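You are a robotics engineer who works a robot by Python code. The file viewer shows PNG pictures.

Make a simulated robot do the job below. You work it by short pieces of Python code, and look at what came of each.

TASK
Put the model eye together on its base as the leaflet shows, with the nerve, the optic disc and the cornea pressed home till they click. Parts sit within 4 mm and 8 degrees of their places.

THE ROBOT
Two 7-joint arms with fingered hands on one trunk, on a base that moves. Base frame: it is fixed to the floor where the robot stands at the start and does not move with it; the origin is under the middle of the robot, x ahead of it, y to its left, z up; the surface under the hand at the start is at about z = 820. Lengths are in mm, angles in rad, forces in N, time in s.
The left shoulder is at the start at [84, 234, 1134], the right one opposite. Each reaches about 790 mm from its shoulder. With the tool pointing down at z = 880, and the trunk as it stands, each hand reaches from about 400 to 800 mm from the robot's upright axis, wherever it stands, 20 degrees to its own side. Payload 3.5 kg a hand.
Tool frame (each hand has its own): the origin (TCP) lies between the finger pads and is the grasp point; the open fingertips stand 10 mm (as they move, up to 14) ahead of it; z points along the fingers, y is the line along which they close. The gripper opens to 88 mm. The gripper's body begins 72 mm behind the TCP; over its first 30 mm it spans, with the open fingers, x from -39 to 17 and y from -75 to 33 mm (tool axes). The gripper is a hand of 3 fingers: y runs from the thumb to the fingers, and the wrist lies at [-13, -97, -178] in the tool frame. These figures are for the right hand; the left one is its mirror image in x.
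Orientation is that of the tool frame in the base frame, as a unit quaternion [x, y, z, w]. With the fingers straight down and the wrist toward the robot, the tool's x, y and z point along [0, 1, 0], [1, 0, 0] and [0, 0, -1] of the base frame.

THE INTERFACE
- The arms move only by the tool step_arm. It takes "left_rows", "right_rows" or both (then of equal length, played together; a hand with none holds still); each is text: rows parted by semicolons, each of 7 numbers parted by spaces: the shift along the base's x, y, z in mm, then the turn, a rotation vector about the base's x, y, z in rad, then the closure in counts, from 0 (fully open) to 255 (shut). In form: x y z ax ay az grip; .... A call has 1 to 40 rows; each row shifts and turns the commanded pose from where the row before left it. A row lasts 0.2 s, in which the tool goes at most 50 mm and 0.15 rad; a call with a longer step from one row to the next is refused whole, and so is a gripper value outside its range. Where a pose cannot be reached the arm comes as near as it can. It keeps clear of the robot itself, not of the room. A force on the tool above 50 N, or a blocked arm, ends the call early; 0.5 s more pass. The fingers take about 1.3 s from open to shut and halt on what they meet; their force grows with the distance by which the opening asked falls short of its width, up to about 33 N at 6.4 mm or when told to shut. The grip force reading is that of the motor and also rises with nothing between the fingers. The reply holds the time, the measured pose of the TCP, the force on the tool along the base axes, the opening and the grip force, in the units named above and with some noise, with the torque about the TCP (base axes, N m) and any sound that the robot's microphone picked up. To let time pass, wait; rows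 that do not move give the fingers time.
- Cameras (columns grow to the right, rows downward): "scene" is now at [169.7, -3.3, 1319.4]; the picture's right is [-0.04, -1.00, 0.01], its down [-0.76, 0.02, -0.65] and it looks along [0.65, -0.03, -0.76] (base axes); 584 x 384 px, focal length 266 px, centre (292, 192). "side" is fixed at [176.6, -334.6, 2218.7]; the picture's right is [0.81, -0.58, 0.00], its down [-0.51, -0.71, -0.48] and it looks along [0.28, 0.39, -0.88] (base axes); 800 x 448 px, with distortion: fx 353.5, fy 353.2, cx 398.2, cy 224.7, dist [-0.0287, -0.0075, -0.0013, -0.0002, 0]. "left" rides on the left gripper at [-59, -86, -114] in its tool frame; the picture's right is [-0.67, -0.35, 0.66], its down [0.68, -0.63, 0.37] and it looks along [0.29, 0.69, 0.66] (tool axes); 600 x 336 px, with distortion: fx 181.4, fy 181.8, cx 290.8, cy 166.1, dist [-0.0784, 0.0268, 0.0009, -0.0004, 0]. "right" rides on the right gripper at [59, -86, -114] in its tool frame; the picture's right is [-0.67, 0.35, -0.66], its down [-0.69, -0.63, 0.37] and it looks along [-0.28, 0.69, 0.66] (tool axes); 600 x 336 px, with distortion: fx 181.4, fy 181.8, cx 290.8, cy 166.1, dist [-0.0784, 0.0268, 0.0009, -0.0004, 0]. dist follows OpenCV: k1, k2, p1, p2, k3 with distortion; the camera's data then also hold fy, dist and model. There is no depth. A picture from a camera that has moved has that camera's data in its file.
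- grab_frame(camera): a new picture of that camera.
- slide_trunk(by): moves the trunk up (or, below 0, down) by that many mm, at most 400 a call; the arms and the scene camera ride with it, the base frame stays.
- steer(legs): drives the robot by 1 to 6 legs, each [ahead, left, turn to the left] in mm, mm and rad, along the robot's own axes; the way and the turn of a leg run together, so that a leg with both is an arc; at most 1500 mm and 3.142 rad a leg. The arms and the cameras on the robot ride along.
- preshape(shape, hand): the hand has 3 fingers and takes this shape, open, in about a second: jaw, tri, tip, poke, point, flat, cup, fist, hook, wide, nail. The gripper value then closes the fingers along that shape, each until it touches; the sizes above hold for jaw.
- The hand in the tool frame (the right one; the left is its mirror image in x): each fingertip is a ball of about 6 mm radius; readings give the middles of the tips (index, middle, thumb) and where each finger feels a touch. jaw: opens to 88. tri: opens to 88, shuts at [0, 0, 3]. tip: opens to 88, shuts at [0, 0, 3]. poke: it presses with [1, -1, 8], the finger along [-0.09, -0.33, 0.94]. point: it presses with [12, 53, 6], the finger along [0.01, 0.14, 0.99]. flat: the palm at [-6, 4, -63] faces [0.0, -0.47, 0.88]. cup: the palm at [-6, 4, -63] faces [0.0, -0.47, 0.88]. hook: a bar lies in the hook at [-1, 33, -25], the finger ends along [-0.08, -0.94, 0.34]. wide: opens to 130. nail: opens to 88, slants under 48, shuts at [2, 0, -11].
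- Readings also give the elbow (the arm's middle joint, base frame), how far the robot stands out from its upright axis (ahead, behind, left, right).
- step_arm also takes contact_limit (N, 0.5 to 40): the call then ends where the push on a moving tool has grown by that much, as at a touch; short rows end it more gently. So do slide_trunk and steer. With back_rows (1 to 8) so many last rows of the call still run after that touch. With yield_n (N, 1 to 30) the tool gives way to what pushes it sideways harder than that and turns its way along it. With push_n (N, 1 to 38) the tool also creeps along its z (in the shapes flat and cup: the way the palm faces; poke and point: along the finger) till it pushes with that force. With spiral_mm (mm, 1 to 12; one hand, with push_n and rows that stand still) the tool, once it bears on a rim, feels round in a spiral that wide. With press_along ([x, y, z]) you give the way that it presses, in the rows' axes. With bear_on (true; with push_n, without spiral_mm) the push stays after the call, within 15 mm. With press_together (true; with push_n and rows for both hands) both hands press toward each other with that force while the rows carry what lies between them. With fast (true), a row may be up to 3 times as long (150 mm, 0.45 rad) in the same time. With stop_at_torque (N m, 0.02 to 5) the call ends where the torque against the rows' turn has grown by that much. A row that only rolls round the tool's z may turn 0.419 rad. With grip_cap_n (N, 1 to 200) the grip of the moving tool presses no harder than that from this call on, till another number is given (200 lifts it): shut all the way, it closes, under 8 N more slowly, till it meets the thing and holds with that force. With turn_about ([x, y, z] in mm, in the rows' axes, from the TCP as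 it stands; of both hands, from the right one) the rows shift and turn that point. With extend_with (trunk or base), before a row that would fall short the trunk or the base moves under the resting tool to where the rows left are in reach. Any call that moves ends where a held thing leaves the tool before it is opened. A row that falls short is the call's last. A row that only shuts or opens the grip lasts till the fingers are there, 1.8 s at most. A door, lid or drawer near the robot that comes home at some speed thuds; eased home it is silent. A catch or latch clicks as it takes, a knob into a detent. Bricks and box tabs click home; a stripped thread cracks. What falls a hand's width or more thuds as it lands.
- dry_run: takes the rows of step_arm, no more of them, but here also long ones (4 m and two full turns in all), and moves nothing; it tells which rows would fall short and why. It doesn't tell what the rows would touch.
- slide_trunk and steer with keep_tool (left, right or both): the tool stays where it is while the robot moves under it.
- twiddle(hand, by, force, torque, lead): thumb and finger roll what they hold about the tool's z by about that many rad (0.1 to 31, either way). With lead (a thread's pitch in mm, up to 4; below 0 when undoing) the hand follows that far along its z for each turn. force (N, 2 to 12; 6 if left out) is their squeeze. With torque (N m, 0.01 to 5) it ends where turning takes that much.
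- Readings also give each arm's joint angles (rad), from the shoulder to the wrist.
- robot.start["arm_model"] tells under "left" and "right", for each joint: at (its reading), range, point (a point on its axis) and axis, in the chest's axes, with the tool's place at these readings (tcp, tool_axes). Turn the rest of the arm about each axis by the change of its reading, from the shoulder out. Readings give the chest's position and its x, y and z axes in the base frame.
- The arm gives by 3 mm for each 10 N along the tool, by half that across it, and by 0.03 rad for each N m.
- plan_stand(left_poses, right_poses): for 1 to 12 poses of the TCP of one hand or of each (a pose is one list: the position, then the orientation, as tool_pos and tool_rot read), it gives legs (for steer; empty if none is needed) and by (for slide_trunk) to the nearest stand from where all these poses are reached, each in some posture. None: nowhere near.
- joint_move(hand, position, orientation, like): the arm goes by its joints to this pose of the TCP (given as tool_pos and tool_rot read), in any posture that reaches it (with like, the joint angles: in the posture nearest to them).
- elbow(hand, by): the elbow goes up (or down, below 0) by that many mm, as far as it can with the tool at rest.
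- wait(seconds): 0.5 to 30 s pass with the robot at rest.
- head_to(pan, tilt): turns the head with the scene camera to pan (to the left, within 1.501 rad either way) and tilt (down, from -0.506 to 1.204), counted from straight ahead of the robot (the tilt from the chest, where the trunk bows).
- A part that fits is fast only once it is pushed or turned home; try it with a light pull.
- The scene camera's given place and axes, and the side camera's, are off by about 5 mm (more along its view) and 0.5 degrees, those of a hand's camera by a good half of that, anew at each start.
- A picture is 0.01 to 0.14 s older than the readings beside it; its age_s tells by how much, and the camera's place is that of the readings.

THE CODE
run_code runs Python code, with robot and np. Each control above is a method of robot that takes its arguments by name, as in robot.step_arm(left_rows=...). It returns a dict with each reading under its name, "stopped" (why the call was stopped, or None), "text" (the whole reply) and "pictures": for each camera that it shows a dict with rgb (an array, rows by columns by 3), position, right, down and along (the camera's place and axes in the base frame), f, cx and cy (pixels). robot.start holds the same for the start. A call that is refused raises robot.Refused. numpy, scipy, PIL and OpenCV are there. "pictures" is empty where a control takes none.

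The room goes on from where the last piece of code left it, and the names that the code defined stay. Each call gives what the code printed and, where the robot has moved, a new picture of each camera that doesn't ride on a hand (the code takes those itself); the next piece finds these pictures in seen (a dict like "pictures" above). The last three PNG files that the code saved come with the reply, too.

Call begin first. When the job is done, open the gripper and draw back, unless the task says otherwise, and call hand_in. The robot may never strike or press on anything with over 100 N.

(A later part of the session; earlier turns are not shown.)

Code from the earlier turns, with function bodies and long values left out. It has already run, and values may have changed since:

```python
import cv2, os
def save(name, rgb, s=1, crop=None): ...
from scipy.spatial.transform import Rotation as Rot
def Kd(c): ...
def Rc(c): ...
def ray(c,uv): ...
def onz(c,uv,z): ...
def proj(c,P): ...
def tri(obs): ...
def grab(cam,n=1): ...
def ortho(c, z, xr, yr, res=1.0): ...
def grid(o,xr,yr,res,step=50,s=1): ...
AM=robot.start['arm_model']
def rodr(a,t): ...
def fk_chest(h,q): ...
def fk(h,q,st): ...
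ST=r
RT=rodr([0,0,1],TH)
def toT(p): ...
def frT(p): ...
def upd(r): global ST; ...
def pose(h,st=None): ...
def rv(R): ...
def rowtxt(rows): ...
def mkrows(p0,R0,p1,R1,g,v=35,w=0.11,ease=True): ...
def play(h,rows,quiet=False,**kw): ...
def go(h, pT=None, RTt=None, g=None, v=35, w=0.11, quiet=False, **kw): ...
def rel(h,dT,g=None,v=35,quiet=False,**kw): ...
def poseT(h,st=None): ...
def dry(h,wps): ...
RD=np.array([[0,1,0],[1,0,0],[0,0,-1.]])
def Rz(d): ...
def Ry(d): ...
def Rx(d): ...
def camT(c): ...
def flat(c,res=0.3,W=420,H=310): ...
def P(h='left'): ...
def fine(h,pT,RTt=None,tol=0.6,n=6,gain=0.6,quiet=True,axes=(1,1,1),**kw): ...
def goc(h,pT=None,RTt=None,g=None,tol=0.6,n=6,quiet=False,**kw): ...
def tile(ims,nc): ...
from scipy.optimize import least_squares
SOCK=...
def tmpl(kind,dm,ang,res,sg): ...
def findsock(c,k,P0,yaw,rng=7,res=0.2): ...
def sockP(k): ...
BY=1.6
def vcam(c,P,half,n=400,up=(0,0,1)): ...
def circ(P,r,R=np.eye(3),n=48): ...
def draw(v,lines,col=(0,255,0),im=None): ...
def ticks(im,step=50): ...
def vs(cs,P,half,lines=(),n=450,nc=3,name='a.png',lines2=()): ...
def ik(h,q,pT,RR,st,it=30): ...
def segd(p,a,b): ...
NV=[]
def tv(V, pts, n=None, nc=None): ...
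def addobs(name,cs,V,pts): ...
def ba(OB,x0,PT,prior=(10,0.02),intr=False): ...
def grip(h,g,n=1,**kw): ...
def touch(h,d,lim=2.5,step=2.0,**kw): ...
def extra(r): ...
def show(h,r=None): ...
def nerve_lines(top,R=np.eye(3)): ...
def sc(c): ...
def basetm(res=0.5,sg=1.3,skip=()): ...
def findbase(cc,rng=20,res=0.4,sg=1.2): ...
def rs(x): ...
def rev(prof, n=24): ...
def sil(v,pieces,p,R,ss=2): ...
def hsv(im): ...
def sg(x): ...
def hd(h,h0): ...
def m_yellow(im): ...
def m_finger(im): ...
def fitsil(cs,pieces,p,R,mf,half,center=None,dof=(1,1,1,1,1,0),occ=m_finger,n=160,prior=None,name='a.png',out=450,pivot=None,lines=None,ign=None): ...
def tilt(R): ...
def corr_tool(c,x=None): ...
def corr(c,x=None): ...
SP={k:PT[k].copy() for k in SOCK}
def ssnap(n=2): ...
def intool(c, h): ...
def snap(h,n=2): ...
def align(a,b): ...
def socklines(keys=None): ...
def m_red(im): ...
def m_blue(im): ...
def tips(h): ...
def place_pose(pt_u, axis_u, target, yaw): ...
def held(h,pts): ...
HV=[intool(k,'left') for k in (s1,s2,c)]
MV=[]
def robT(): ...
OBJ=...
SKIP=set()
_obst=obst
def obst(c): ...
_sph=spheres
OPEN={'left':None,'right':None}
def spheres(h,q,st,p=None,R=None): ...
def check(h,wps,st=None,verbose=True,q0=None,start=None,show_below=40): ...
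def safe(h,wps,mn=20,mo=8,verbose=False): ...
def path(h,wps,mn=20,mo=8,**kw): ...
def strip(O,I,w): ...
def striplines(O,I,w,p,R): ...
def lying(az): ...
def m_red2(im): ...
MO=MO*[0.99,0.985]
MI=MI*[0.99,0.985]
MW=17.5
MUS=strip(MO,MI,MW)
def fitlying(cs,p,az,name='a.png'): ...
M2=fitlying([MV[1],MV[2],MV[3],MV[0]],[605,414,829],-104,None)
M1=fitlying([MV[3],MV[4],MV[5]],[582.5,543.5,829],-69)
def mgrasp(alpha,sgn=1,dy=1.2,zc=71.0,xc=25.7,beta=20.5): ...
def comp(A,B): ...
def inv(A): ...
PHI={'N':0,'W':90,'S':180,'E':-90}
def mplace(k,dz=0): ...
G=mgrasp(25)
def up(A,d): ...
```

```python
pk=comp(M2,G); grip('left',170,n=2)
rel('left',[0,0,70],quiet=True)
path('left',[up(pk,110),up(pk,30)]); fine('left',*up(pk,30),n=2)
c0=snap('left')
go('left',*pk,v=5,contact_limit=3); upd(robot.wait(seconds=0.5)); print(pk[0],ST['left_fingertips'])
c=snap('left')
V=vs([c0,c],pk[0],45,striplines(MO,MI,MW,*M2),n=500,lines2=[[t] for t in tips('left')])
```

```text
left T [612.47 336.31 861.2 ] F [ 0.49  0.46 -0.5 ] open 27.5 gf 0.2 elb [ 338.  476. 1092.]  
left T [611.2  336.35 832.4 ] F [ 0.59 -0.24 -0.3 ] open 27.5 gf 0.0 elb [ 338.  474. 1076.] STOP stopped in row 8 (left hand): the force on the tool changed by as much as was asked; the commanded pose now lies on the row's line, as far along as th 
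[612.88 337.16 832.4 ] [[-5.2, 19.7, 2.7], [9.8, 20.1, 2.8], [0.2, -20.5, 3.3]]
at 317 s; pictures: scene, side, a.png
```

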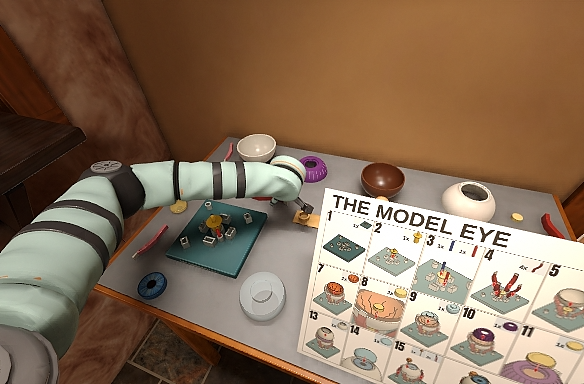

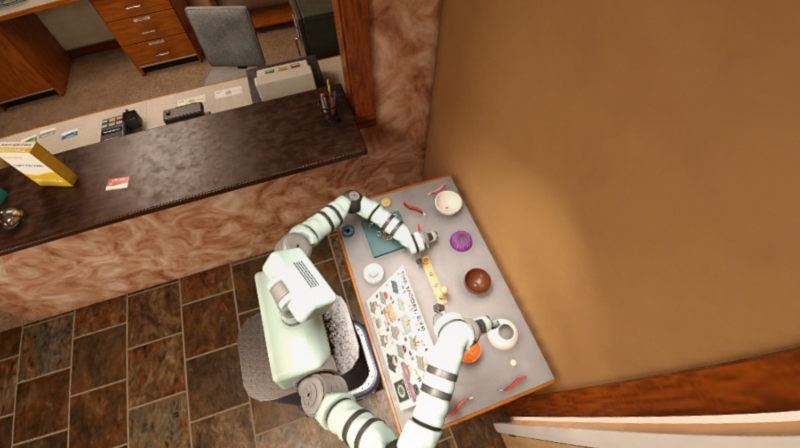

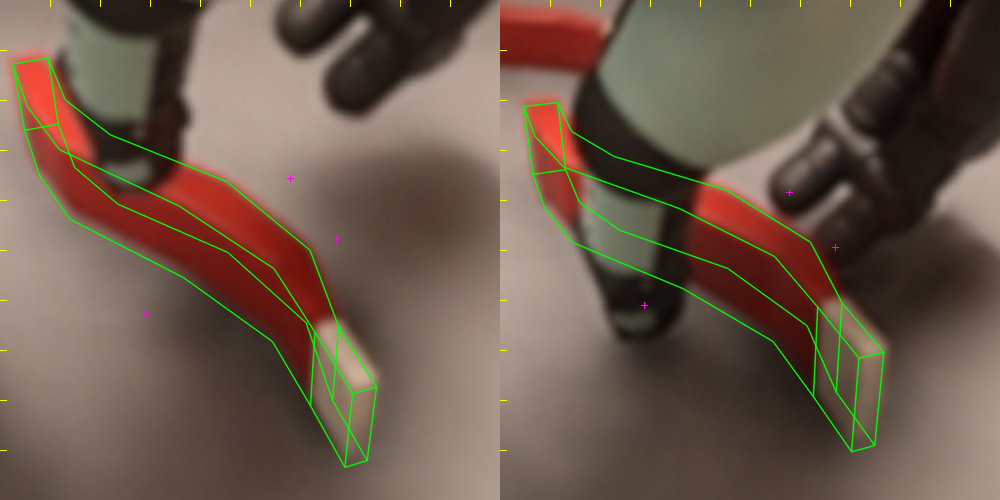

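```python
rel('left',[0.8,0,0.7],quiet=True)
grip('left',255,grip_cap_n=10); show('left'); print(ST['left_fingertips'])
rel('left',[0,0,15],v=4); print(ST['left_fingertips'])
c=snap('left')
def toolu(h): 
    p,R=poseT(h); return p,R@RD
HM=comp(inv(toolu('left')),up(M2,15))   # muscle in the upright tool frame
pm,Rm=comp(toolu('left'),HM)
p2,R2=fitsil([c],MUS[:5],pm,Rm,m_red2,70,center=pm+Rm@[16,0,60],dof=(1,1,1,1,1,1),pivot=[25,0,71],n=200,out=600,prior=[1,1,1,.5,.5,.5],lines=striplines(MO,MI,MW,pm,Rm))
print(p2-pm,np.degrees(rv(R2@Rm.T)))
```

```text
left T [612.45 336.72 832.5 ] F [ 0.09 -1.02  0.8 ] open 6.5 gf 9.6 elb [ 336.  473. 1074.]  ['left_mean force: [-0.08, 0.01, 0.06]', 'left_touch: [[-4.5, 6.4, 3.4], [9.7, 5.4, 2.7], [0.3, -4.2, 2.7]]', 'right_mean force: [-0.11, 0.02, 0.07]']
[[-5.1, 8.9, 3.3], [9.9, 11.3, 3.4], [0.4, -8.0, 2.3]]
left T [611.33 334.51 847.4 ] F [-0.36 -0.21  0.8 ] open 5.4 gf 10.2 elb [ 336.  477. 1080.]  ['left_touch: [[-4.3, 5.6, 3.3], [9.4, 6.9, 2.8], [0.0, -5.1, 3.5]]']
[[-5.1, 8.9, 3.3], [9.1, 11.0, 3.1], [0.9, -7.6, 3.2]]
[-1.22  0.14 10.13] [6.81 1.81 0.58]
at 321 s; pictures: scene, side, a.png
```

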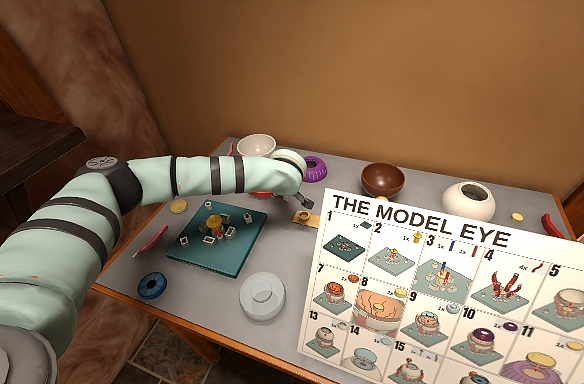

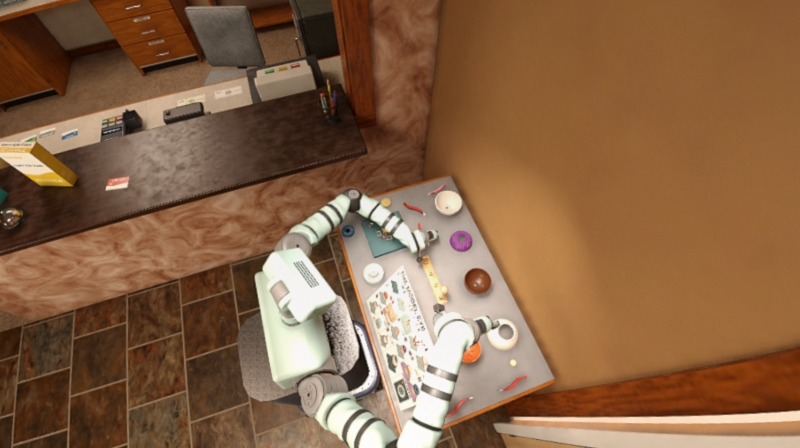

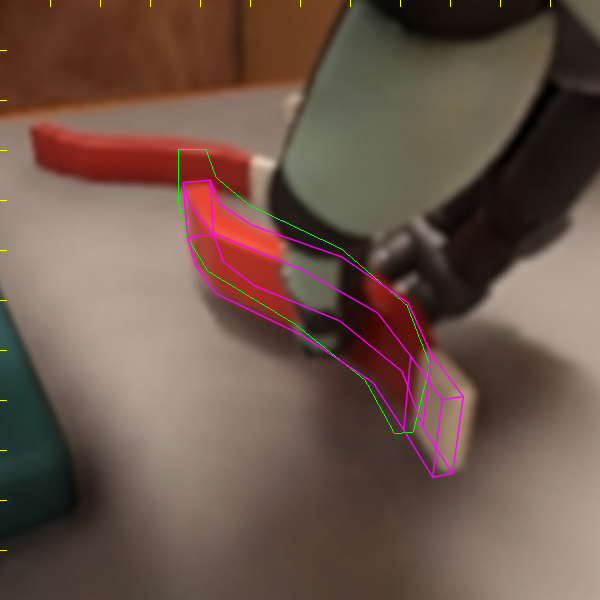

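```python
pl=comp(mplace('N'),G)
Rmid=Rz(-35)@pl[1]
path('left',[up(pk,130),(np.array([500,350,1080.]),pl[1])],w=0.08,v=25)
upd(robot.head_to(pan=0.0,tilt=0.45)); s1=ssnap(); c=snap('left')
path('left',[(np.array([500,330,1080.]),Rz(45)@pl[1])],w=0.08,v=25); upd(robot.wait(seconds=0.5)); s2=ssnap()
HV=[intool(k,'left') for k in (s1,s2,c)]
def m_red3(im):
    h,s,v=hsv(im); return sg((s-0.5)/0.03)*sg((10-hd(h,2))/1.2)
def fitheld(HV,HM,name='a.png',pieces=None,mf=m_red3,prior=[.3,.3,.3,.1,.1,.1],piv=[25,0,71],lines=None,half=68):
    ctr=HM[0]+HM[1]@[16,0,57]
    H2=fitsil(HV,MUS[:5] if pieces is None else pieces,HM[0],HM[1],mf,half,center=ctr,dof=(1,1,1,1,1,1),pivot=piv,n=200,prior=prior,name=None)
    print('foot shift',(H2[0]-HM[0])@HM[1],'turn',np.degrees(rv(HM[1].T@H2[1])))
    L=striplines(MO,MI,MW,*H2) if lines is None else lines(H2)
    V=[vcam(corr(c_),ctr,half,480,up=HM[1][:,2]) for c_ in HV]
    save(name,tile([ticks(draw(v,L,im=v['rgb'].copy())) for v in V],min(3,len(V))))
    return H2
HM2=fitheld(HV,HM); print(ST['left_fingertips'])
```

```text
left T [ 500.4   350.13 1080.6 ] F [ 0.44 -0.08 -0.3 ] open 6.4 gf 9.9 elb [ 154.  604. 1181.]  ['left_touch: [[-4.8, 6.5, 1.7], [9.2, 5.7, 1.7], [-1.5, -3.7, 3.6]]']
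[ 500.  330. 1080.] ik 0.027 {} elb [ 131.  602. 1214.] q [ 0.57  1.8  -0.39  2.42  1.07 -0.89  3.  ]
Traceback (most recent call last):
  File "code63", line 6, in <module>
    path('left',[(np.array([500,330,1080.]),Rz(45)@pl[1])],w=0.08,v=25); upd(robot.wait(seconds=0.5)); s2=ssnap()
    ~~~~^^^^^^^^^^^^^^^^^^^^^^^^^^^^^^^^^^^^^^^^^^^^^^^^^^^^^^^^^^^^^^^
  File "code58", line 42, in path
    assert safe(h,wps,mn,mo),'unsafe'
           ~~~~^^^^^^^^^^^^^
AssertionError: unsafe
at 329 s; pictures: scene, side
```

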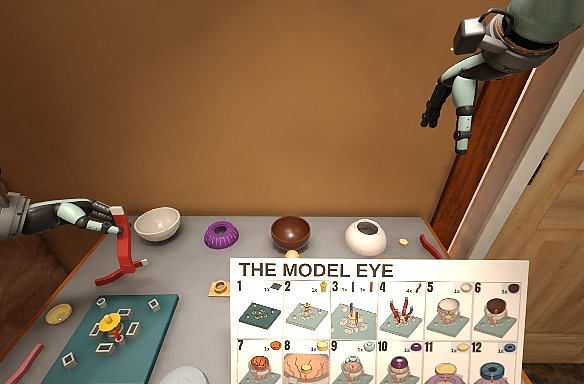

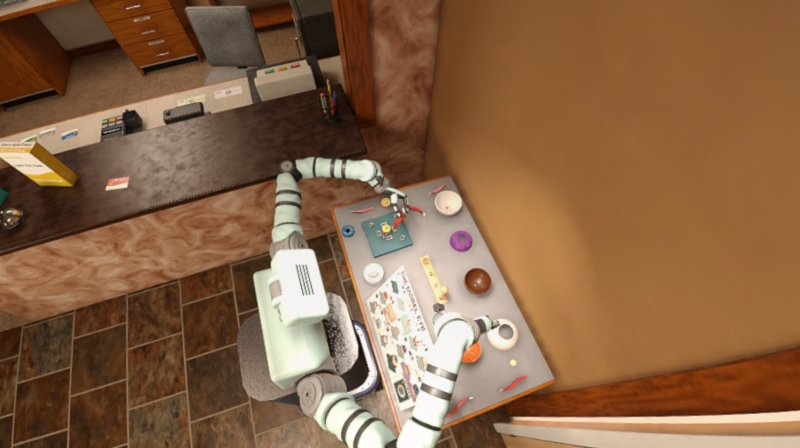

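```python
path('left',[(np.array([460,250,1170.]),Rz(-35)@pl[1])],w=0.08,v=25); upd(robot.wait(seconds=0.5)); s2=ssnap(); c=snap('left')
HV=[intool(k,'left') for k in (s1,s2,c)]
def m_red3(im):
    h,s,v=hsv(im); return sg((s-0.5)/0.03)*sg((10-hd(h,2))/1.2)
def fitheld(HV,HM,name='a.png',pieces=None,mf=m_red3,prior=[.3,.3,.3,.1,.1,.1],piv=[25,0,71],lines=None,half=68,showV=None):
    ctr=HM[0]+HM[1]@[16,0,57]
    H2=fitsil(HV,MUS[:5] if pieces is None else pieces,HM[0],HM[1],mf,half,center=ctr,dof=(1,1,1,1,1,1),pivot=piv,n=200,prior=prior,name=None)
    print('foot shift',(H2[0]-HM[0])@HM[1],'turn',np.degrees(rv(HM[1].T@H2[1])))
    L=striplines(MO,MI,MW,*H2) if lines is None else lines(H2)
    V=[vcam(corr(c_),ctr,half,480,up=HM[1][:,2]) for c_ in (showV or HV)]
    save(name,tile([ticks(draw(v,L,im=v['rgb'].copy())) for v in V],min(3,len(V))))
    return H2
HM2=fitheld(HV[1:],HM,showV=HV); print(ST['left_fingertips'])
```

```text
[ 460.  250. 1170.] ik 0.006 {} elb [ 261.  559. 1151.] q [ 1.14  1.3  -0.53  1.69  2.86 -1.6   1.2 ]
Traceback (most recent call last):
  File "code64", line 2, in <module>
    path('left',[(np.array([460,250,1170.]),Rz(-35)@pl[1])],w=0.08,v=25); upd(robot.wait(seconds=0.5)); s2=ssnap(); c=snap('left')
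    ~~~~^^^^^^^^^^^^^^^^^^^^^^^^^^^^^^^^^^^^^^^^^^^^^^^^^^^^^^^^^^^^^^^^
  File "code58", line 42, in path
    assert safe(h,wps,mn,mo),'unsafe'
           ~~~~^^^^^^^^^^^^^
AssertionError: unsafe
at 329 s; pictures: none, as the robot has not moved
```

```python
def ik(h,q,pT,RR,st,it=40):
    q=np.array(q,float); p1=frT(pT); R1=RT@RR; rg=np.array(AM[h]['range'])+[0.04,-0.04]
    for i in range(it):
        p,R,pts,axs=fk(h,q,st); e=np.r_[(p1-p)/200,rv(R1@R.T)]
        if np.linalg.norm(e)<2e-3: break
        J=np.vstack([np.cross(axs,p-pts).T/200,axs.T]); w=np.ones(7)
        for k in range(3):
            dq=w*((J*w).T@np.linalg.solve((J*w)@(J*w).T+1e-3*np.eye(6),np.clip(e,-.3,.3)))
            bad=((q+dq<rg[:,0])&(dq<0))|((q+dq>rg[:,1])&(dq>0))
            if not bad.any(): break
            w[bad]=0
        q=q+dq
    return q,np.linalg.norm(e)
def m_red3(im):
    h,s,v=hsv(im); return sg((s-0.5)/0.03)*sg((10-hd(h,2))/1.2)
def fitheld(HV,HM,name='a.png',pieces=None,mf=m_red3,prior=[.3,.3,.3,.1,.1,.1],piv=[25,0,71],lines=None,half=68,showV=None):
    ctr=HM[0]+HM[1]@[16,0,57]
    H2=fitsil(HV,MUS[:5] if pieces is None else pieces,HM[0],HM[1],mf,half,center=ctr,dof=(1,1,1,1,1,1),pivot=piv,n=200,prior=prior,name=None)
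    print('foot shift',(H2[0]-HM[0])@HM[1],'turn',np.degrees(rv(HM[1].T@H2[1])))
    L=striplines(MO,MI,MW,*H2) if lines is None else lines(H2)
    V=[vcam(corr(c_),ctr,half,480,up=HM[1][:,2]) for c_ in (showV or HV)]
    save(name,tile([ticks(draw(v,L,im=v['rgb'].copy())) for v in V],min(3,len(V))))
    return H2
wp=[(np.array([480,250,1160.]),Rz(-28)@pl[1])]; print(dry('left',wp)['text'][:100])
path('left',wp,w=0.08,v=25); upd(robot.wait(seconds=0.5)); s2=ssnap(); c=snap('left')
HV=[intool(k,'left') for k in (s1,s2,c)]
HM2=fitheld(HV[1:],HM,showV=HV); print(ST['left_fingertips'])
```

```text
every row is in reach
left fingertips at the last pose, as now bent (base frame): [[535.0, 95.0, 115
left T [ 478.84  250.91 1160.2 ] F [ 0.42 -0.71 -0.6 ] open 4.9 gf 10.1 elb [ 253.  562. 1153.]  ['left_touch: [[-5.2, 5.1, 2.7], [9.9, 6.6, 3.1], [-0.6, -3.8, 3.7]]']
foot shift [ 2.27 -2.73 -1.04] turn [-2.31 -1.4  -1.14]
[[-5.1, 8.9, 3.3], [8.9, 10.2, 3.2], [-0.4, -7.6, 3.8]]
at 331 s; pictures: scene, side, a.png
```

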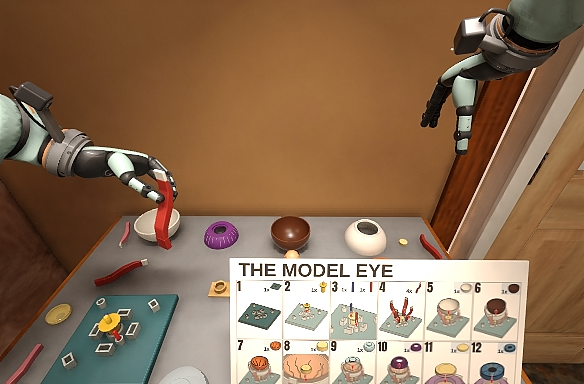

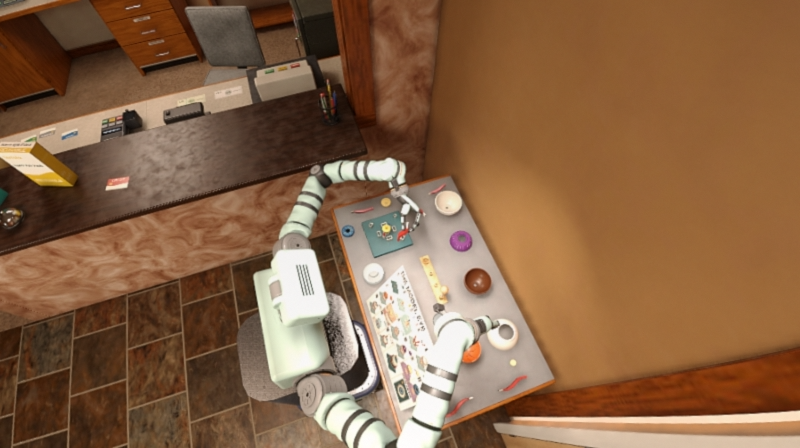

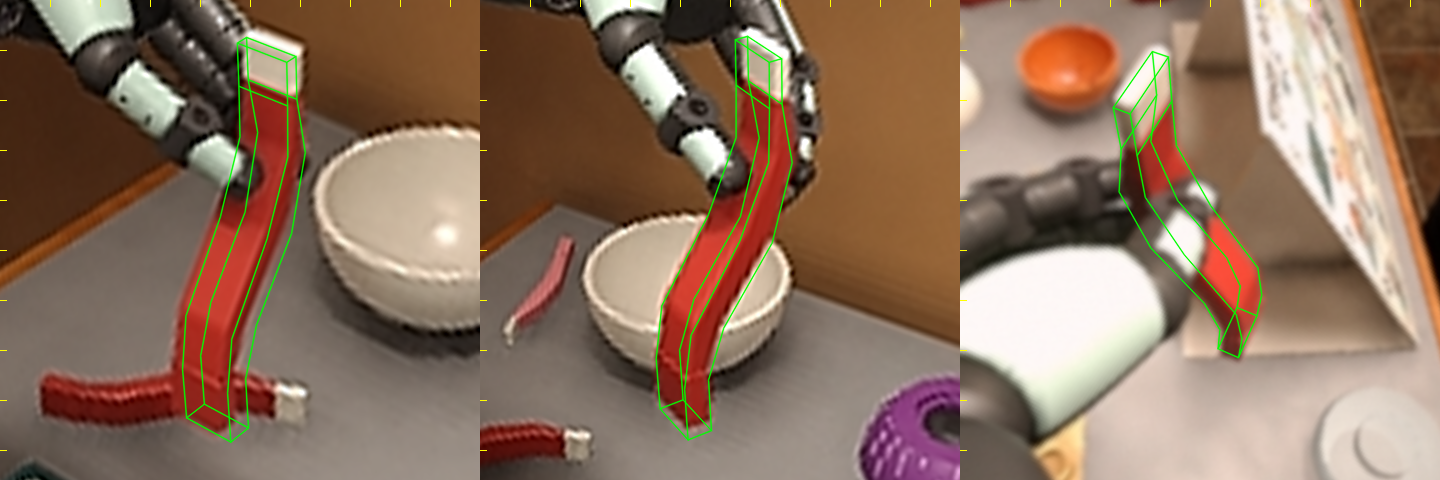

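```python
def toolfor(objpose,HM):
    p,M=comp(objpose,inv(HM)); return p,M@RD
tp=toolfor(mplace('N',32),HM2)
path('left',[up(tp,70),tp],v=20,w=0.08); fine('left',*tp,n=2)
upd(robot.head_to(pan=0.15,tilt=0.55)); s=ssnap(); c=snap('left')
def fitworld(cs,W,k,name='a.png',prior=[.3,.3,.3,.15,.15,.15],ign=None):
    ctr=W[0]+W[1]@[16,0,50]
    H2=fitsil(cs,MUS[:5],W[0],W[1],m_red3,68,center=ctr,dof=(1,1,1,1,1,1),pivot=[25,0,71],n=220,prior=prior,name=None,ign=ign)
    T=mplace(k); print('foot vs socket top (out,side,up)',(H2[0]-SP[k])@T[1],'turn',np.degrees(rv(T[1].T@H2[1])),'| vs predicted',(H2[0]-W[0])@T[1])
    L=striplines(MO,MI,MW,*H2)
    V=[vcam(corr(c_),ctr,68,450) for c_ in cs]+[vcam(corr(c_),SP[k]+[0,0,8],25,450) for c_ in cs]
    save(name,tile([ticks(draw(v,socklines(),(255,0,255),draw(v,L,im=v['rgb'].copy()))) for v in V],len(cs)))
    return H2
REDPIN=[x+SP['red']+[0,0,-2] for x in rev([(6,0),(6,32)])]
W=fitworld([c,s],comp(toolu('left'),HM2),'N',ign=REDPIN)
```

```text
left T [517.06 419.97 948.  ] F [-0.52  0.37 -1.2 ] open 5.5 gf 10.1 elb [ 155.  598. 1084.]  ['left_touch: [[-5.0, 5.6, 3.4], [9.6, 5.5, 2.7], [-0.1, -4.5, 3.1]]']
foot vs socket top (out,side,up) [-4.57  2.7  12.2 ] turn [3.79 3.36 4.59] | vs predicted [-5.31  3.16  0.37]
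at 338 s; pictures: scene, side, a.png
```

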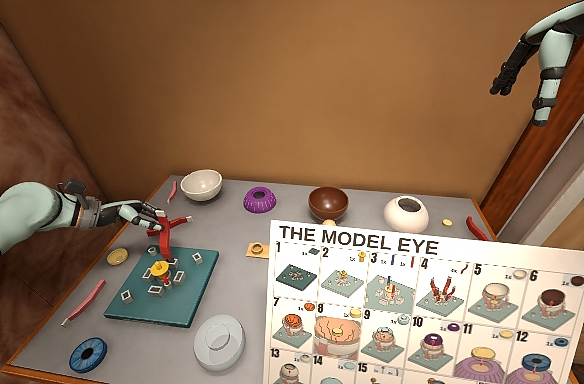

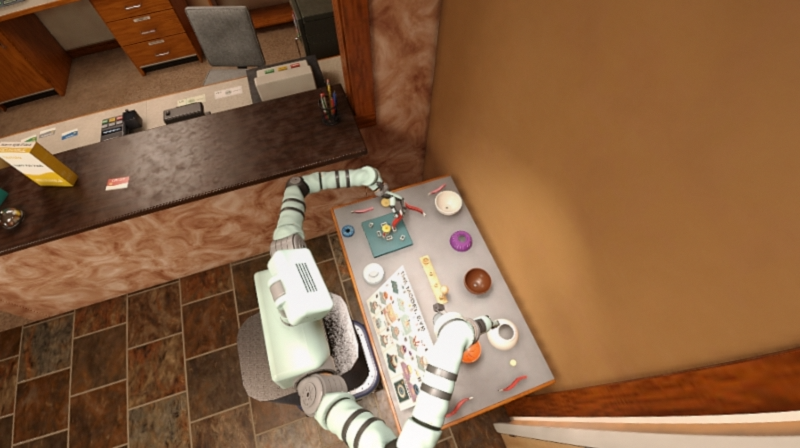

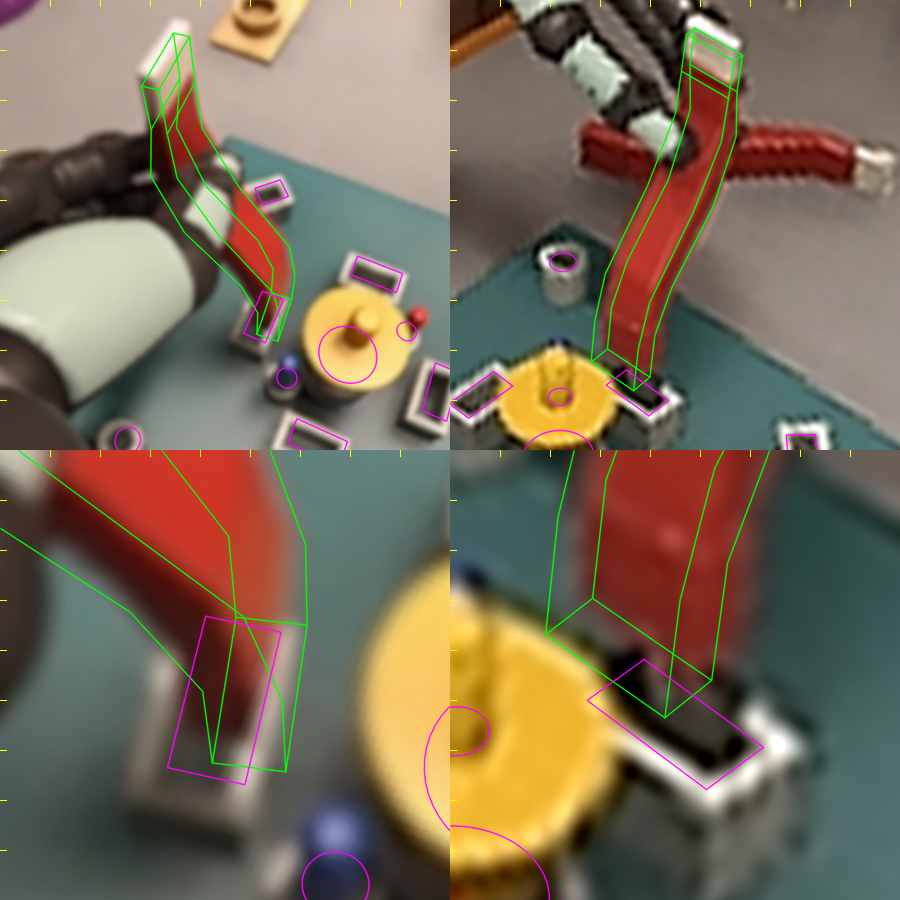

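```python
from scipy.ndimage import map_coordinates
def redness(im):
    im=np.asarray(im,np.float32); return sg(((im[...,0]-im[...,1])/(im.sum(-1)+10)-0.24)/0.04)*sg((0.16-(im[...,1]-im[...,2])/(im.sum(-1)+10))/0.02)
def silpts(v,pieces,p,R,step=5,use=None):
    m=sil(v,pieces,p,R,1); n=m.shape[0]; X=[];N=[]
    for ip,Pc in enumerate(pieces):
        if use is not None and ip not in use: continue
        uv=proj(v,Pc@R.T+p); idx=cv2.convexHull(uv.astype(np.float32),returnPoints=False).ravel(); cen=uv[idx].mean(0)
        for i,j in zip(idx,np.roll(idx,-1)):
            d=uv[j]-uv[i]; L=np.linalg.norm(d)
            if L<1.5: continue
            nn=np.array([d[1],-d[0]])/L
            if nn@(uv[i]-cen)<0: nn=-nn
            k=max(1,int(L/step))
            for t in (np.arange(k)+0.5)/k:
                q=uv[i]+d*t; o=q+nn*2.5
                if 8<q.min() and q.max()<n-9 and m[int(round(o[1])),int(round(o[0]))]<0.3: X.append(Pc[i]*(1-t)+Pc[j]*t); N.append(nn)
    return np.array(X),np.array(N)
def edges(v,X,N,p,R,mf,rng,spx,occ):
    uv=proj(v,X@R.T+p); d=int(round(2.0*spx)); L=int(rng)+d+1; t=np.arange(-L,L+1)
    Q=(uv[:,None,:]+N[:,None,:]*t[None,:,None]).astype(np.float32)
    prof=cv2.remap(v['rgb'].astype(np.float32),Q[...,0],Q[...,1],cv2.INTER_LINEAR,borderMode=cv2.BORDER_REPLICATE); m=mf(prof)
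    oc=occ(prof) if occ is not None else np.zeros(m.shape,bool)
    cs=np.c_[np.zeros(len(m)),np.cumsum(m,1)]; k=np.arange(d,2*L+1-d)
    sco=(cs[:,k]-cs[:,k-d]-(cs[:,k+d+1]-cs[:,k+1]))/d-0.15*(np.abs(t[k])/rng)
    out=[]
    for i in range(len(X)):
        j=k[sco[i].argmax()]
        if sco[i].max()<0.35 or oc[i,j+d]: continue
        for it in range(2):
            j=int(np.clip(j,d,2*L-d)); a=prof[i,j-d]; b=prof[i,j+d]; al=np.clip((prof[i,j-d:j+d+1]-b)@(a-b)/((a-b)@(a-b)+1e-6),0,1); e=j-d+al.sum()-0.5; j=int(round(e))
        out.append((i,e-L))
    if not out: return np.zeros((0,3)),np.zeros((0,2)),np.zeros((0,2))
    i=np.array([o[0] for o in out]); e=np.array([o[1] for o in out])
    return X[i],N[i],uv[i]+N[i]*e[:,None]
def fitedge(cs,pieces,p,R,mf,half,center,dof=(1,1,1,1,1,1),pivot=(0,0,0),prior=(.2,.2,.2,.2,.2,.2),occ=m_finger,n=400,rngs=(6,4,2.5,2),use=None,grow=True,verbose=True):
    V=[vcam(corr(c),center,half,n) for c in cs]; mmpx=2*half/n
    spx=[]
    for c,v in zip(cs,V):
        cc=corr(c); a=proj(cc,center); spx.append(1/mmpx/np.sqrt(np.linalg.norm(proj(cc,center+v['right'])-a)*np.linalg.norm(proj(cc,center+v['down'])-a)))
    idx=np.nonzero(dof)[0]; pv=np.array(pivot,float); p=np.array(p,float); sc_=np.array([1,1,1,np.pi/180,np.pi/180,np.pi/180]); nv=len(V)
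    def un(x):
        y=np.zeros(6); y[idx]=x[:len(idx)]; y=y*sc_; R2=Rot.from_rotvec(y[3:]).as_matrix()@R; return p+y[:3]+(R-R2)@pv,R2
    x=np.zeros(len(idx)+nv)
    for rg_ in rngs:
        pp,RR=un(x); E=[]
        for v,sp in zip(V,spx):
            X,N=silpts(v,pieces,pp,RR,use=use); E.append(edges(v,X,N,pp,RR,mf,rg_/mmpx,sp,occ))
        def res(x):
            pp,RR=un(x)
            e=[(((proj(v,X@RR.T+pp)-U)*N).sum(1)+x[len(idx)+i]/mmpx)/sp for i,(v,sp,(X,N,U)) in enumerate(zip(V,spx,E)) if len(X)]
            return np.r_[np.concatenate(e),x[:len(idx)]*np.array(prior)[idx],x[len(idx):]*(2 if grow else 100)]
        sol=least_squares(res,x,loss='cauchy',f_scale=0.6); x=sol.x
    pp,RR=un(x)
    for v,(X,N,U) in zip(V,E): v['pts']=U
    if verbose: print('edge fit: n',[len(e[0]) for e in E],'median px',np.round(np.median(np.abs(sol.fun)),2),'grow',x[len(idx):])
    global LASTV; LASTV=V
    return pp,RR
MUSB=[np.array([[a,y,z] for z,k in ((0,1.2),(2,0)) for a in (4-k,-4+k) for y in (-MW/2+k,MW/2-k)],float),np.array([[a,y,z] for z in (2,18.7) for a in (4,-4) for y in (-MW/2,MW/2)],float)]+MUS[1:]
def fitworld(cs,W,k,name='a.png',prior=(.3,.3,.3,.3,.3,.3),zoom=25,**kw):
    ctr=W[0]+W[1]@[16,0,50]
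    H2=fitedge(cs,MUSB,W[0],W[1],redness,68,ctr,pivot=[25,0,71],prior=prior,use=range(6),**kw)
    T=mplace(k); print('foot vs socket top (out,side,up)',(H2[0]-SP[k])@T[1],'turn',np.degrees(rv(T[1].T@H2[1])),'| vs predicted',(H2[0]-W[0])@T[1])
    L=striplines(MO,MI,MW,*H2); ims=[]
    for v in LASTV:
        im=draw(v,L,im=v['rgb'].copy())
        for u in v['pts']: cv2.circle(im,tuple(int(round(a)) for a in u),1,(0,255,255),-1)
        ims.append(im)
    V=[vcam(corr(c_),SP[k]+[0,0,6],zoom,400) for c_ in cs]
    save(name,tile(ims+[ticks(draw(v,socklines(),(255,0,255),draw(v,L,im=v['rgb'].copy()))) for v in V],len(cs)),1.25)
    return H2
W=fitworld([c,s],comp(toolu('left'),HM2),'N')
```

```text
edge fit: n [58, 71] median px 0.13 grow [-0.69 -0.17]
foot vs socket top (out,side,up) [-1.51  1.15 15.64] turn [1.12 1.85 0.11] | vs predicted [-2.25  1.61  3.81]
at 338 s; pictures: a.png
```

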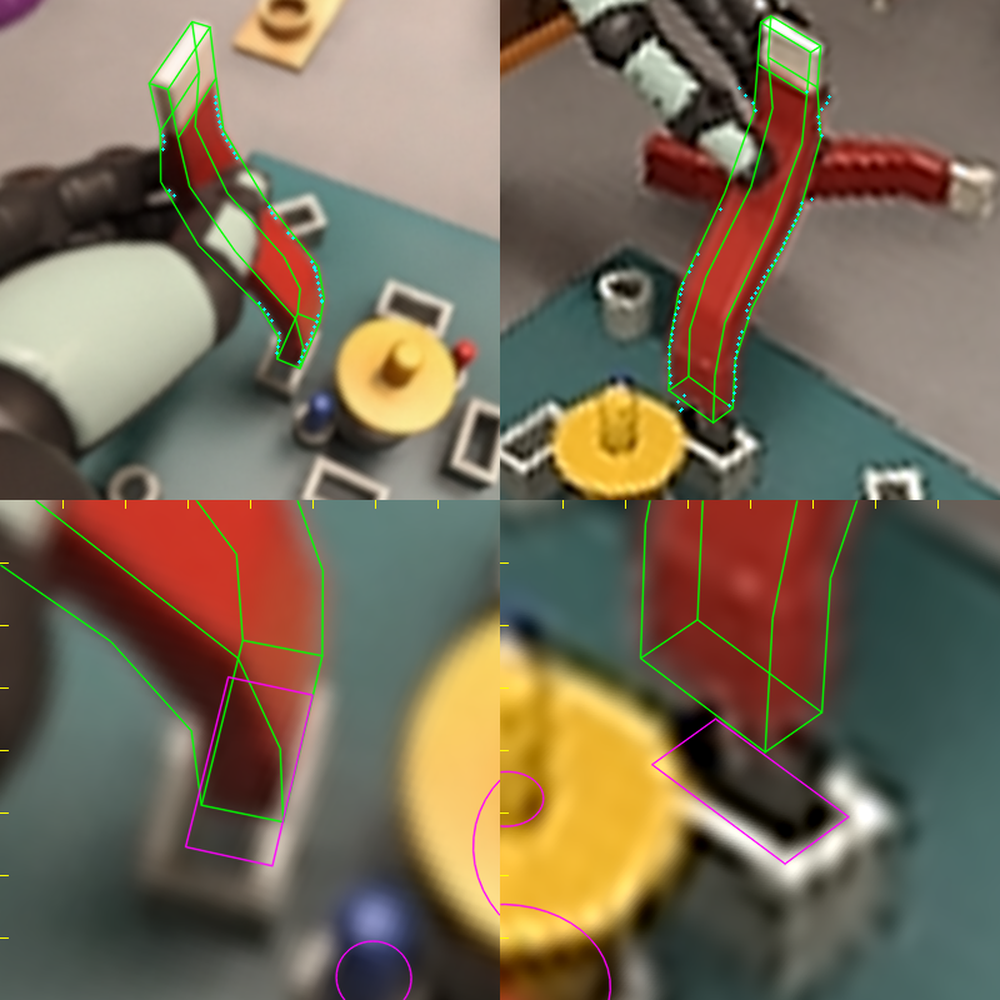

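```python
_corr=corr
def corr(c,x=None):
    d=_corr(c,x)
    if 'dpos' in c: d['position']=d['position']+c['dpos']; d.pop('dpos')
    return d
FILLED={'C','blue','red'}
def regbase(c,rng=4,verbose=True):
    c.pop('dpos',None); cc=corr(c); D=[]
    for k in SOCK:
        if k in FILLED: continue
        Pk,s=findsock(cc,k,SP[k],BY,rng=rng)
        if s>(0.7 if c['hand']!='scene' else 0.62) and np.abs(Pk-SP[k]).max()<rng-0.3: D.append((k,(Pk-SP[k])[:2],s))
    if D:
        d=np.median([x[1] for x in D],0); c['dpos']=-np.r_[d,0]
        if verbose: print(c['hand'],'base seen at',d,[(k,tuple(np.round(x,1).tolist())) for k,x,s in D])
    else: print(c['hand'],'no sockets')
    return c
regbase(c); regbase(s)
W=fitworld([c,s],comp(toolu('left'),HM2),'N')
```

```text
left base seen at [1.2 1.6] [('W', (1.6, 1.6)), ('oNE', (0.8, 1.6))]
scene base seen at [ 0.6 -0.4] [('S', (0.6, -0.2)), ('E', (0.6, -0.4)), ('gl', (0.8, 1.0)), ('oNE', (1.2, -0.4)), ('oSW', (0.4, -0.4))]
edge fit: n [54, 70] median px 0.11 grow [-0.84 -0.17]
foot vs socket top (out,side,up) [-3.1   0.42 17.22] turn [ 0.99  1.74 -0.19] | vs predicted [-3.85  0.88  5.38]
at 338 s; pictures: a.png
```

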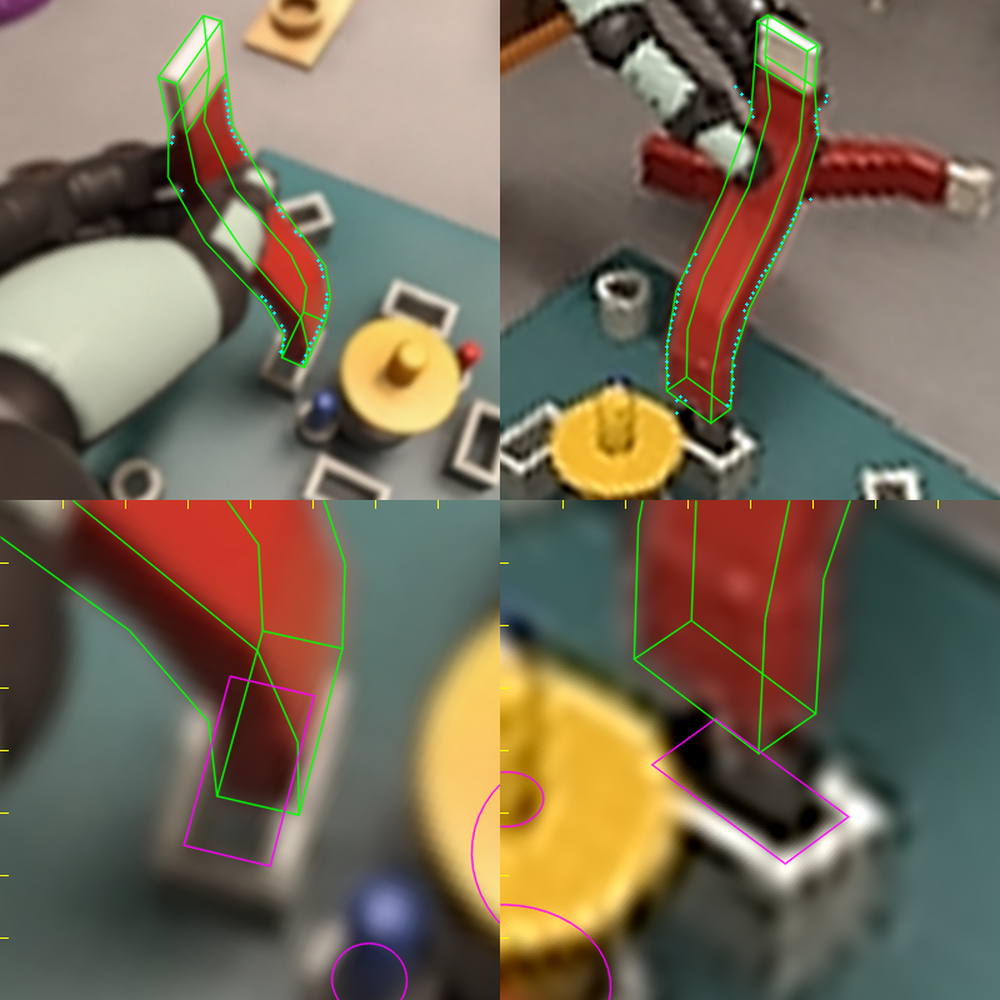

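```python
def servo(h,W,Wd,v=4,rot=1.0,**kw):
    p,R=poseT(h); dR=Rot.from_rotvec(rot*rv(Wd[1]@W[1].T)).as_matrix()
    global HMc
    HMc=comp(inv(toolu(h)),W)
    r=go(h,Wd[0]+dR@(p-W[0]),dR@R,v=v,w=0.03,**kw); return comp(toolu(h),HMc)
def look(h,W,k,**kw):
    upd(robot.wait(seconds=0.5)); c=regbase(snap(h)); s=regbase(ssnap()); return fitworld([c,s],W,k,**kw)
W=servo('left',W,mplace('N',25.5))
W=look('left',W,'N')
```

```text
left T [517.87 422.19 936.2 ] F [-0.65  1.16 -1.3 ] open 5.5 gf 10.0 elb [ 150.  596. 1067.]  ['left_touch: [[-5.1, 6.5, 2.5], [8.7, 6.0, 3.2], [-0.2, -4.3, 2.6]]']
left base seen at [0.6 0.4] [('W', (1.0, 0.4)), ('oNE', (0.2, 0.4))]
scene base seen at [ 0.6 -0.2] [('S', (0.6, -0.2)), ('E', (0.6, -0.2)), ('gl', (0.8, 0.8)), ('oNE', (1.2, -0.2)), ('oSW', (0.4, -0.4))]
edge fit: n [52, 84] median px 0.18 grow [-0.9  -0.21]
foot vs socket top (out,side,up) [ 0.8  -0.31  4.57] turn [-0.32 -0.26 -0.62] | vs predicted [-0.37  0.43 -0.82]
at 340 s; pictures: scene, side, a.png
```

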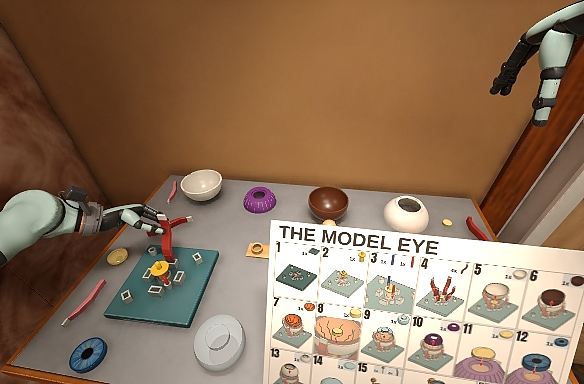

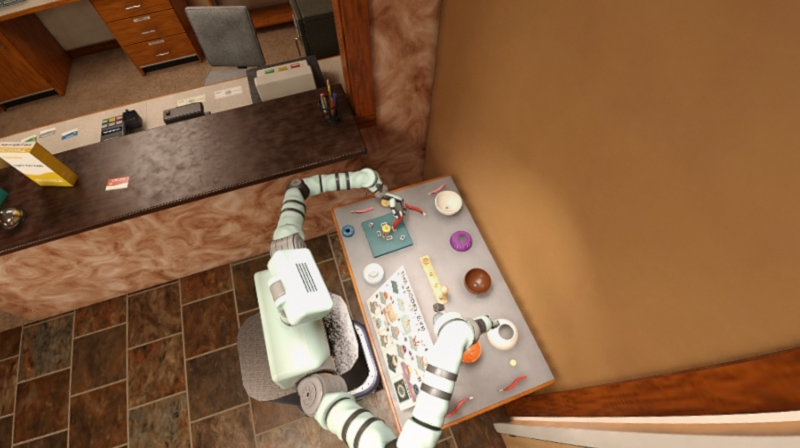

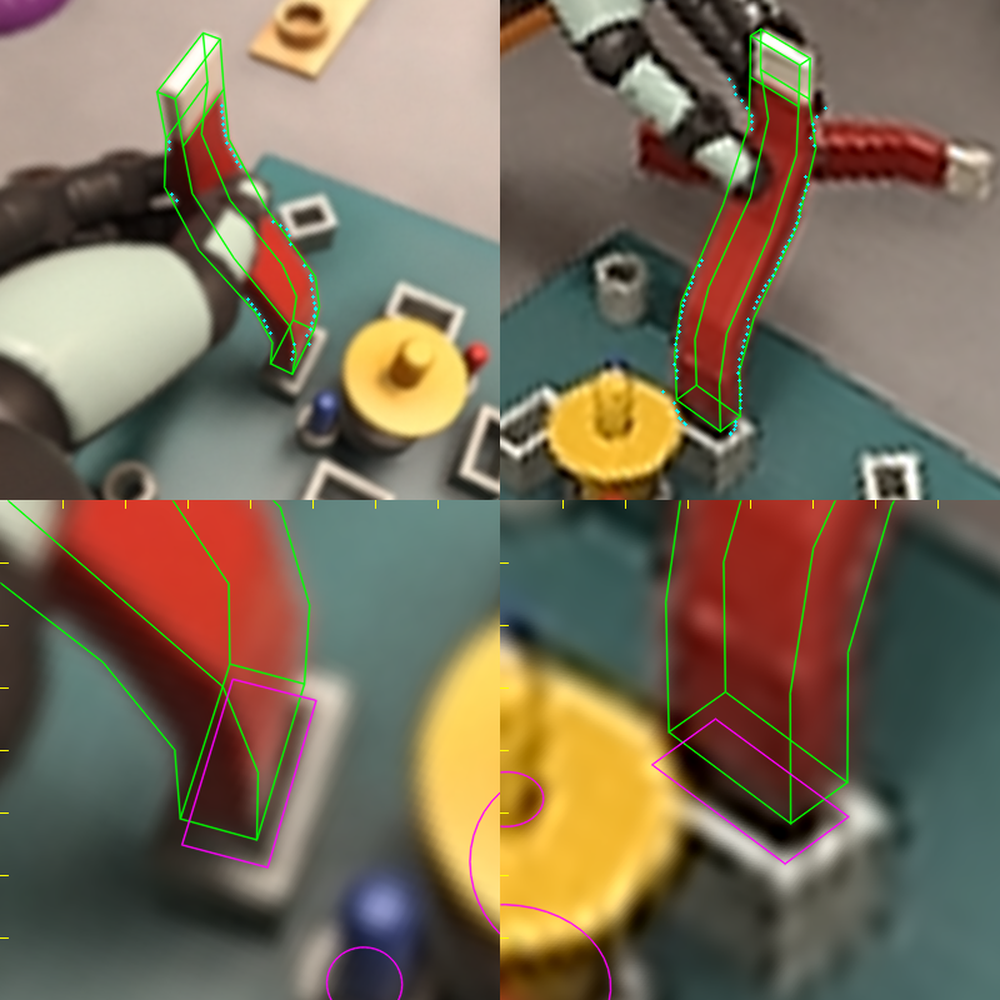

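```python
HMc=comp(inv(toolu('left')),W)
rel('left',[-0.7,0.2,-2],quiet=True)
touch('left',[0,0,-10],lim=2.5,step=1.0); W=comp(toolu('left'),HMc); print(W[0]-SP['N'])
if not ST['stopped']:
    touch('left',[0,0,-16],lim=3,step=1.5); W=comp(toolu('left'),HMc); print(W[0]-SP['N'])
W=look('left',W,'N')
```

```text
left T [517.49 424.9  930.4 ] F [0.76 0.95 1.3 ] open 6.4 gf 10.2 elb [ 154.  594. 1064.] STOP stopped in row 8 (left hand): the force on the tool changed by as much as was asked; the commanded pose now lies on the row's line, as far along as th ['left_touch: [[-4.3, 6.0, 3.4], [9.5, 6.1, 1.2], [-0.3, -3.7, 3.4]]']
[ 0.43  2.42 -1.23]
left base seen at [0.7 1.2] [('W', (1.0, 1.2)), ('oNE', (0.4, 1.2))]
scene base seen at [ 0.6 -0.2] [('S', (0.6, -0.2)), ('E', (0.6, -0.2)), ('gl', (0.4, 0.6)), ('oNE', (1.2, -0.2)), ('oSW', (0.4, -0.2))]
edge fit: n [48, 82] median px 0.24 grow [-0.88 -0.29]
foot vs socket top (out,side,up) [-1.26  4.13 -1.  ] turn [ 1.65  0.51 -1.18] | vs predicted [-1.75  1.72  0.22]
at 343 s; pictures: scene, side, a.png
```

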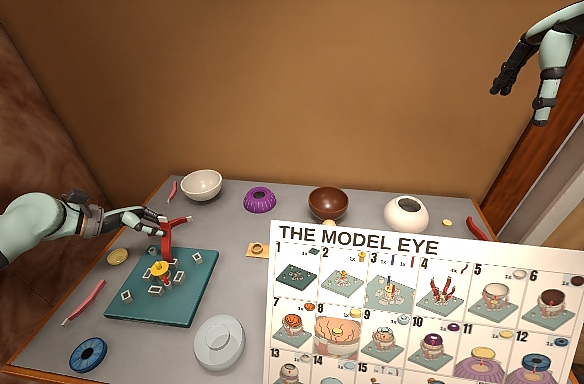

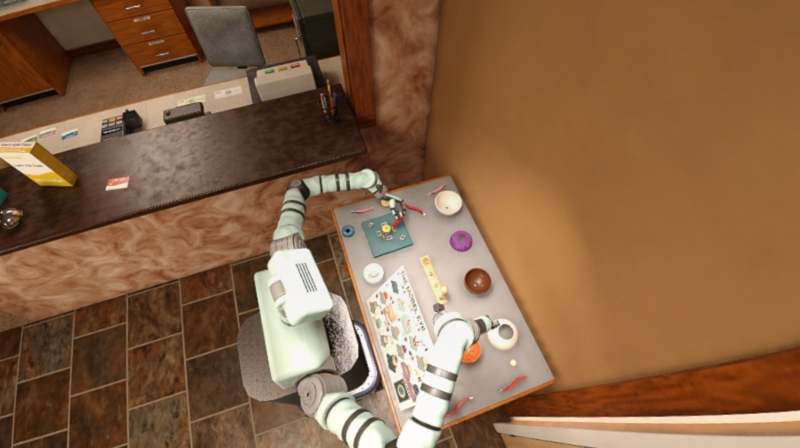

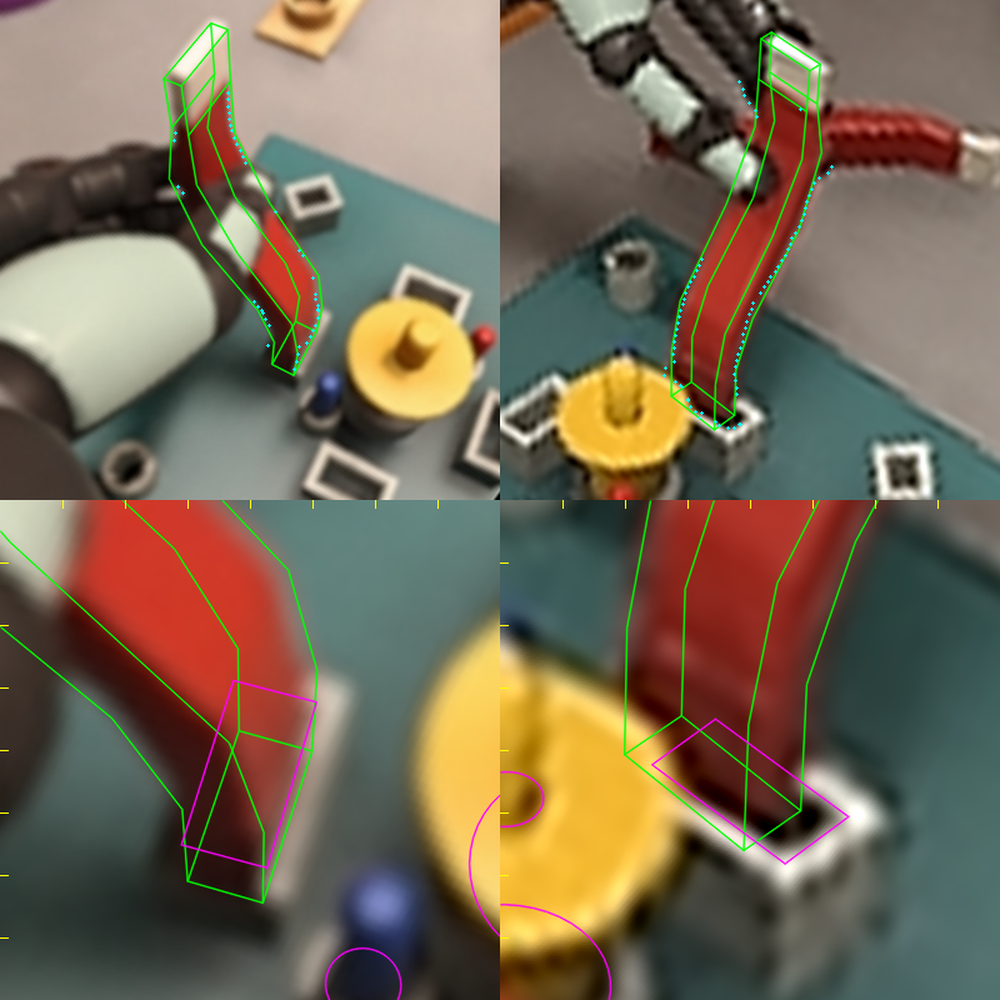

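```python
rel('left',[0,0,2.5],quiet=True)
W=up(W,2.5); W=servo('left',W,mplace('N',21.5),rot=0.5)
W=look('left',W,'N')
```

```text
left T [518.53 421.35 933.9 ] F [0.19 0.78 0.6 ] open 5.9 gf 9.5 elb [ 151.  593. 1062.]  ['left_touch: [[-3.6, 6.1, 2.3], [10.6, 5.8, 2.8], [0.6, -4.3, 3.4]]']
left base seen at [0.7 1. ] [('W', (1.0, 1.2)), ('oNE', (0.4, 0.8))]
scene base seen at [ 0.6 -0.2] [('S', (0.6, -0.2)), ('E', (0.6, -0.2)), ('gl', (0.6, 0.8)), ('oNE', (1.2, -0.4)), ('oSW', (0.4, -0.4))]
edge fit: n [41, 79] median px 0.19 grow [-0.77 -0.13]
foot vs socket top (out,side,up) [ 1.38 -2.51  1.64] turn [-0.49 -0.35  0.37] | vs predicted [ 2.23 -3.17 -0.36]
at 345 s; pictures: scene, side, a.png
```

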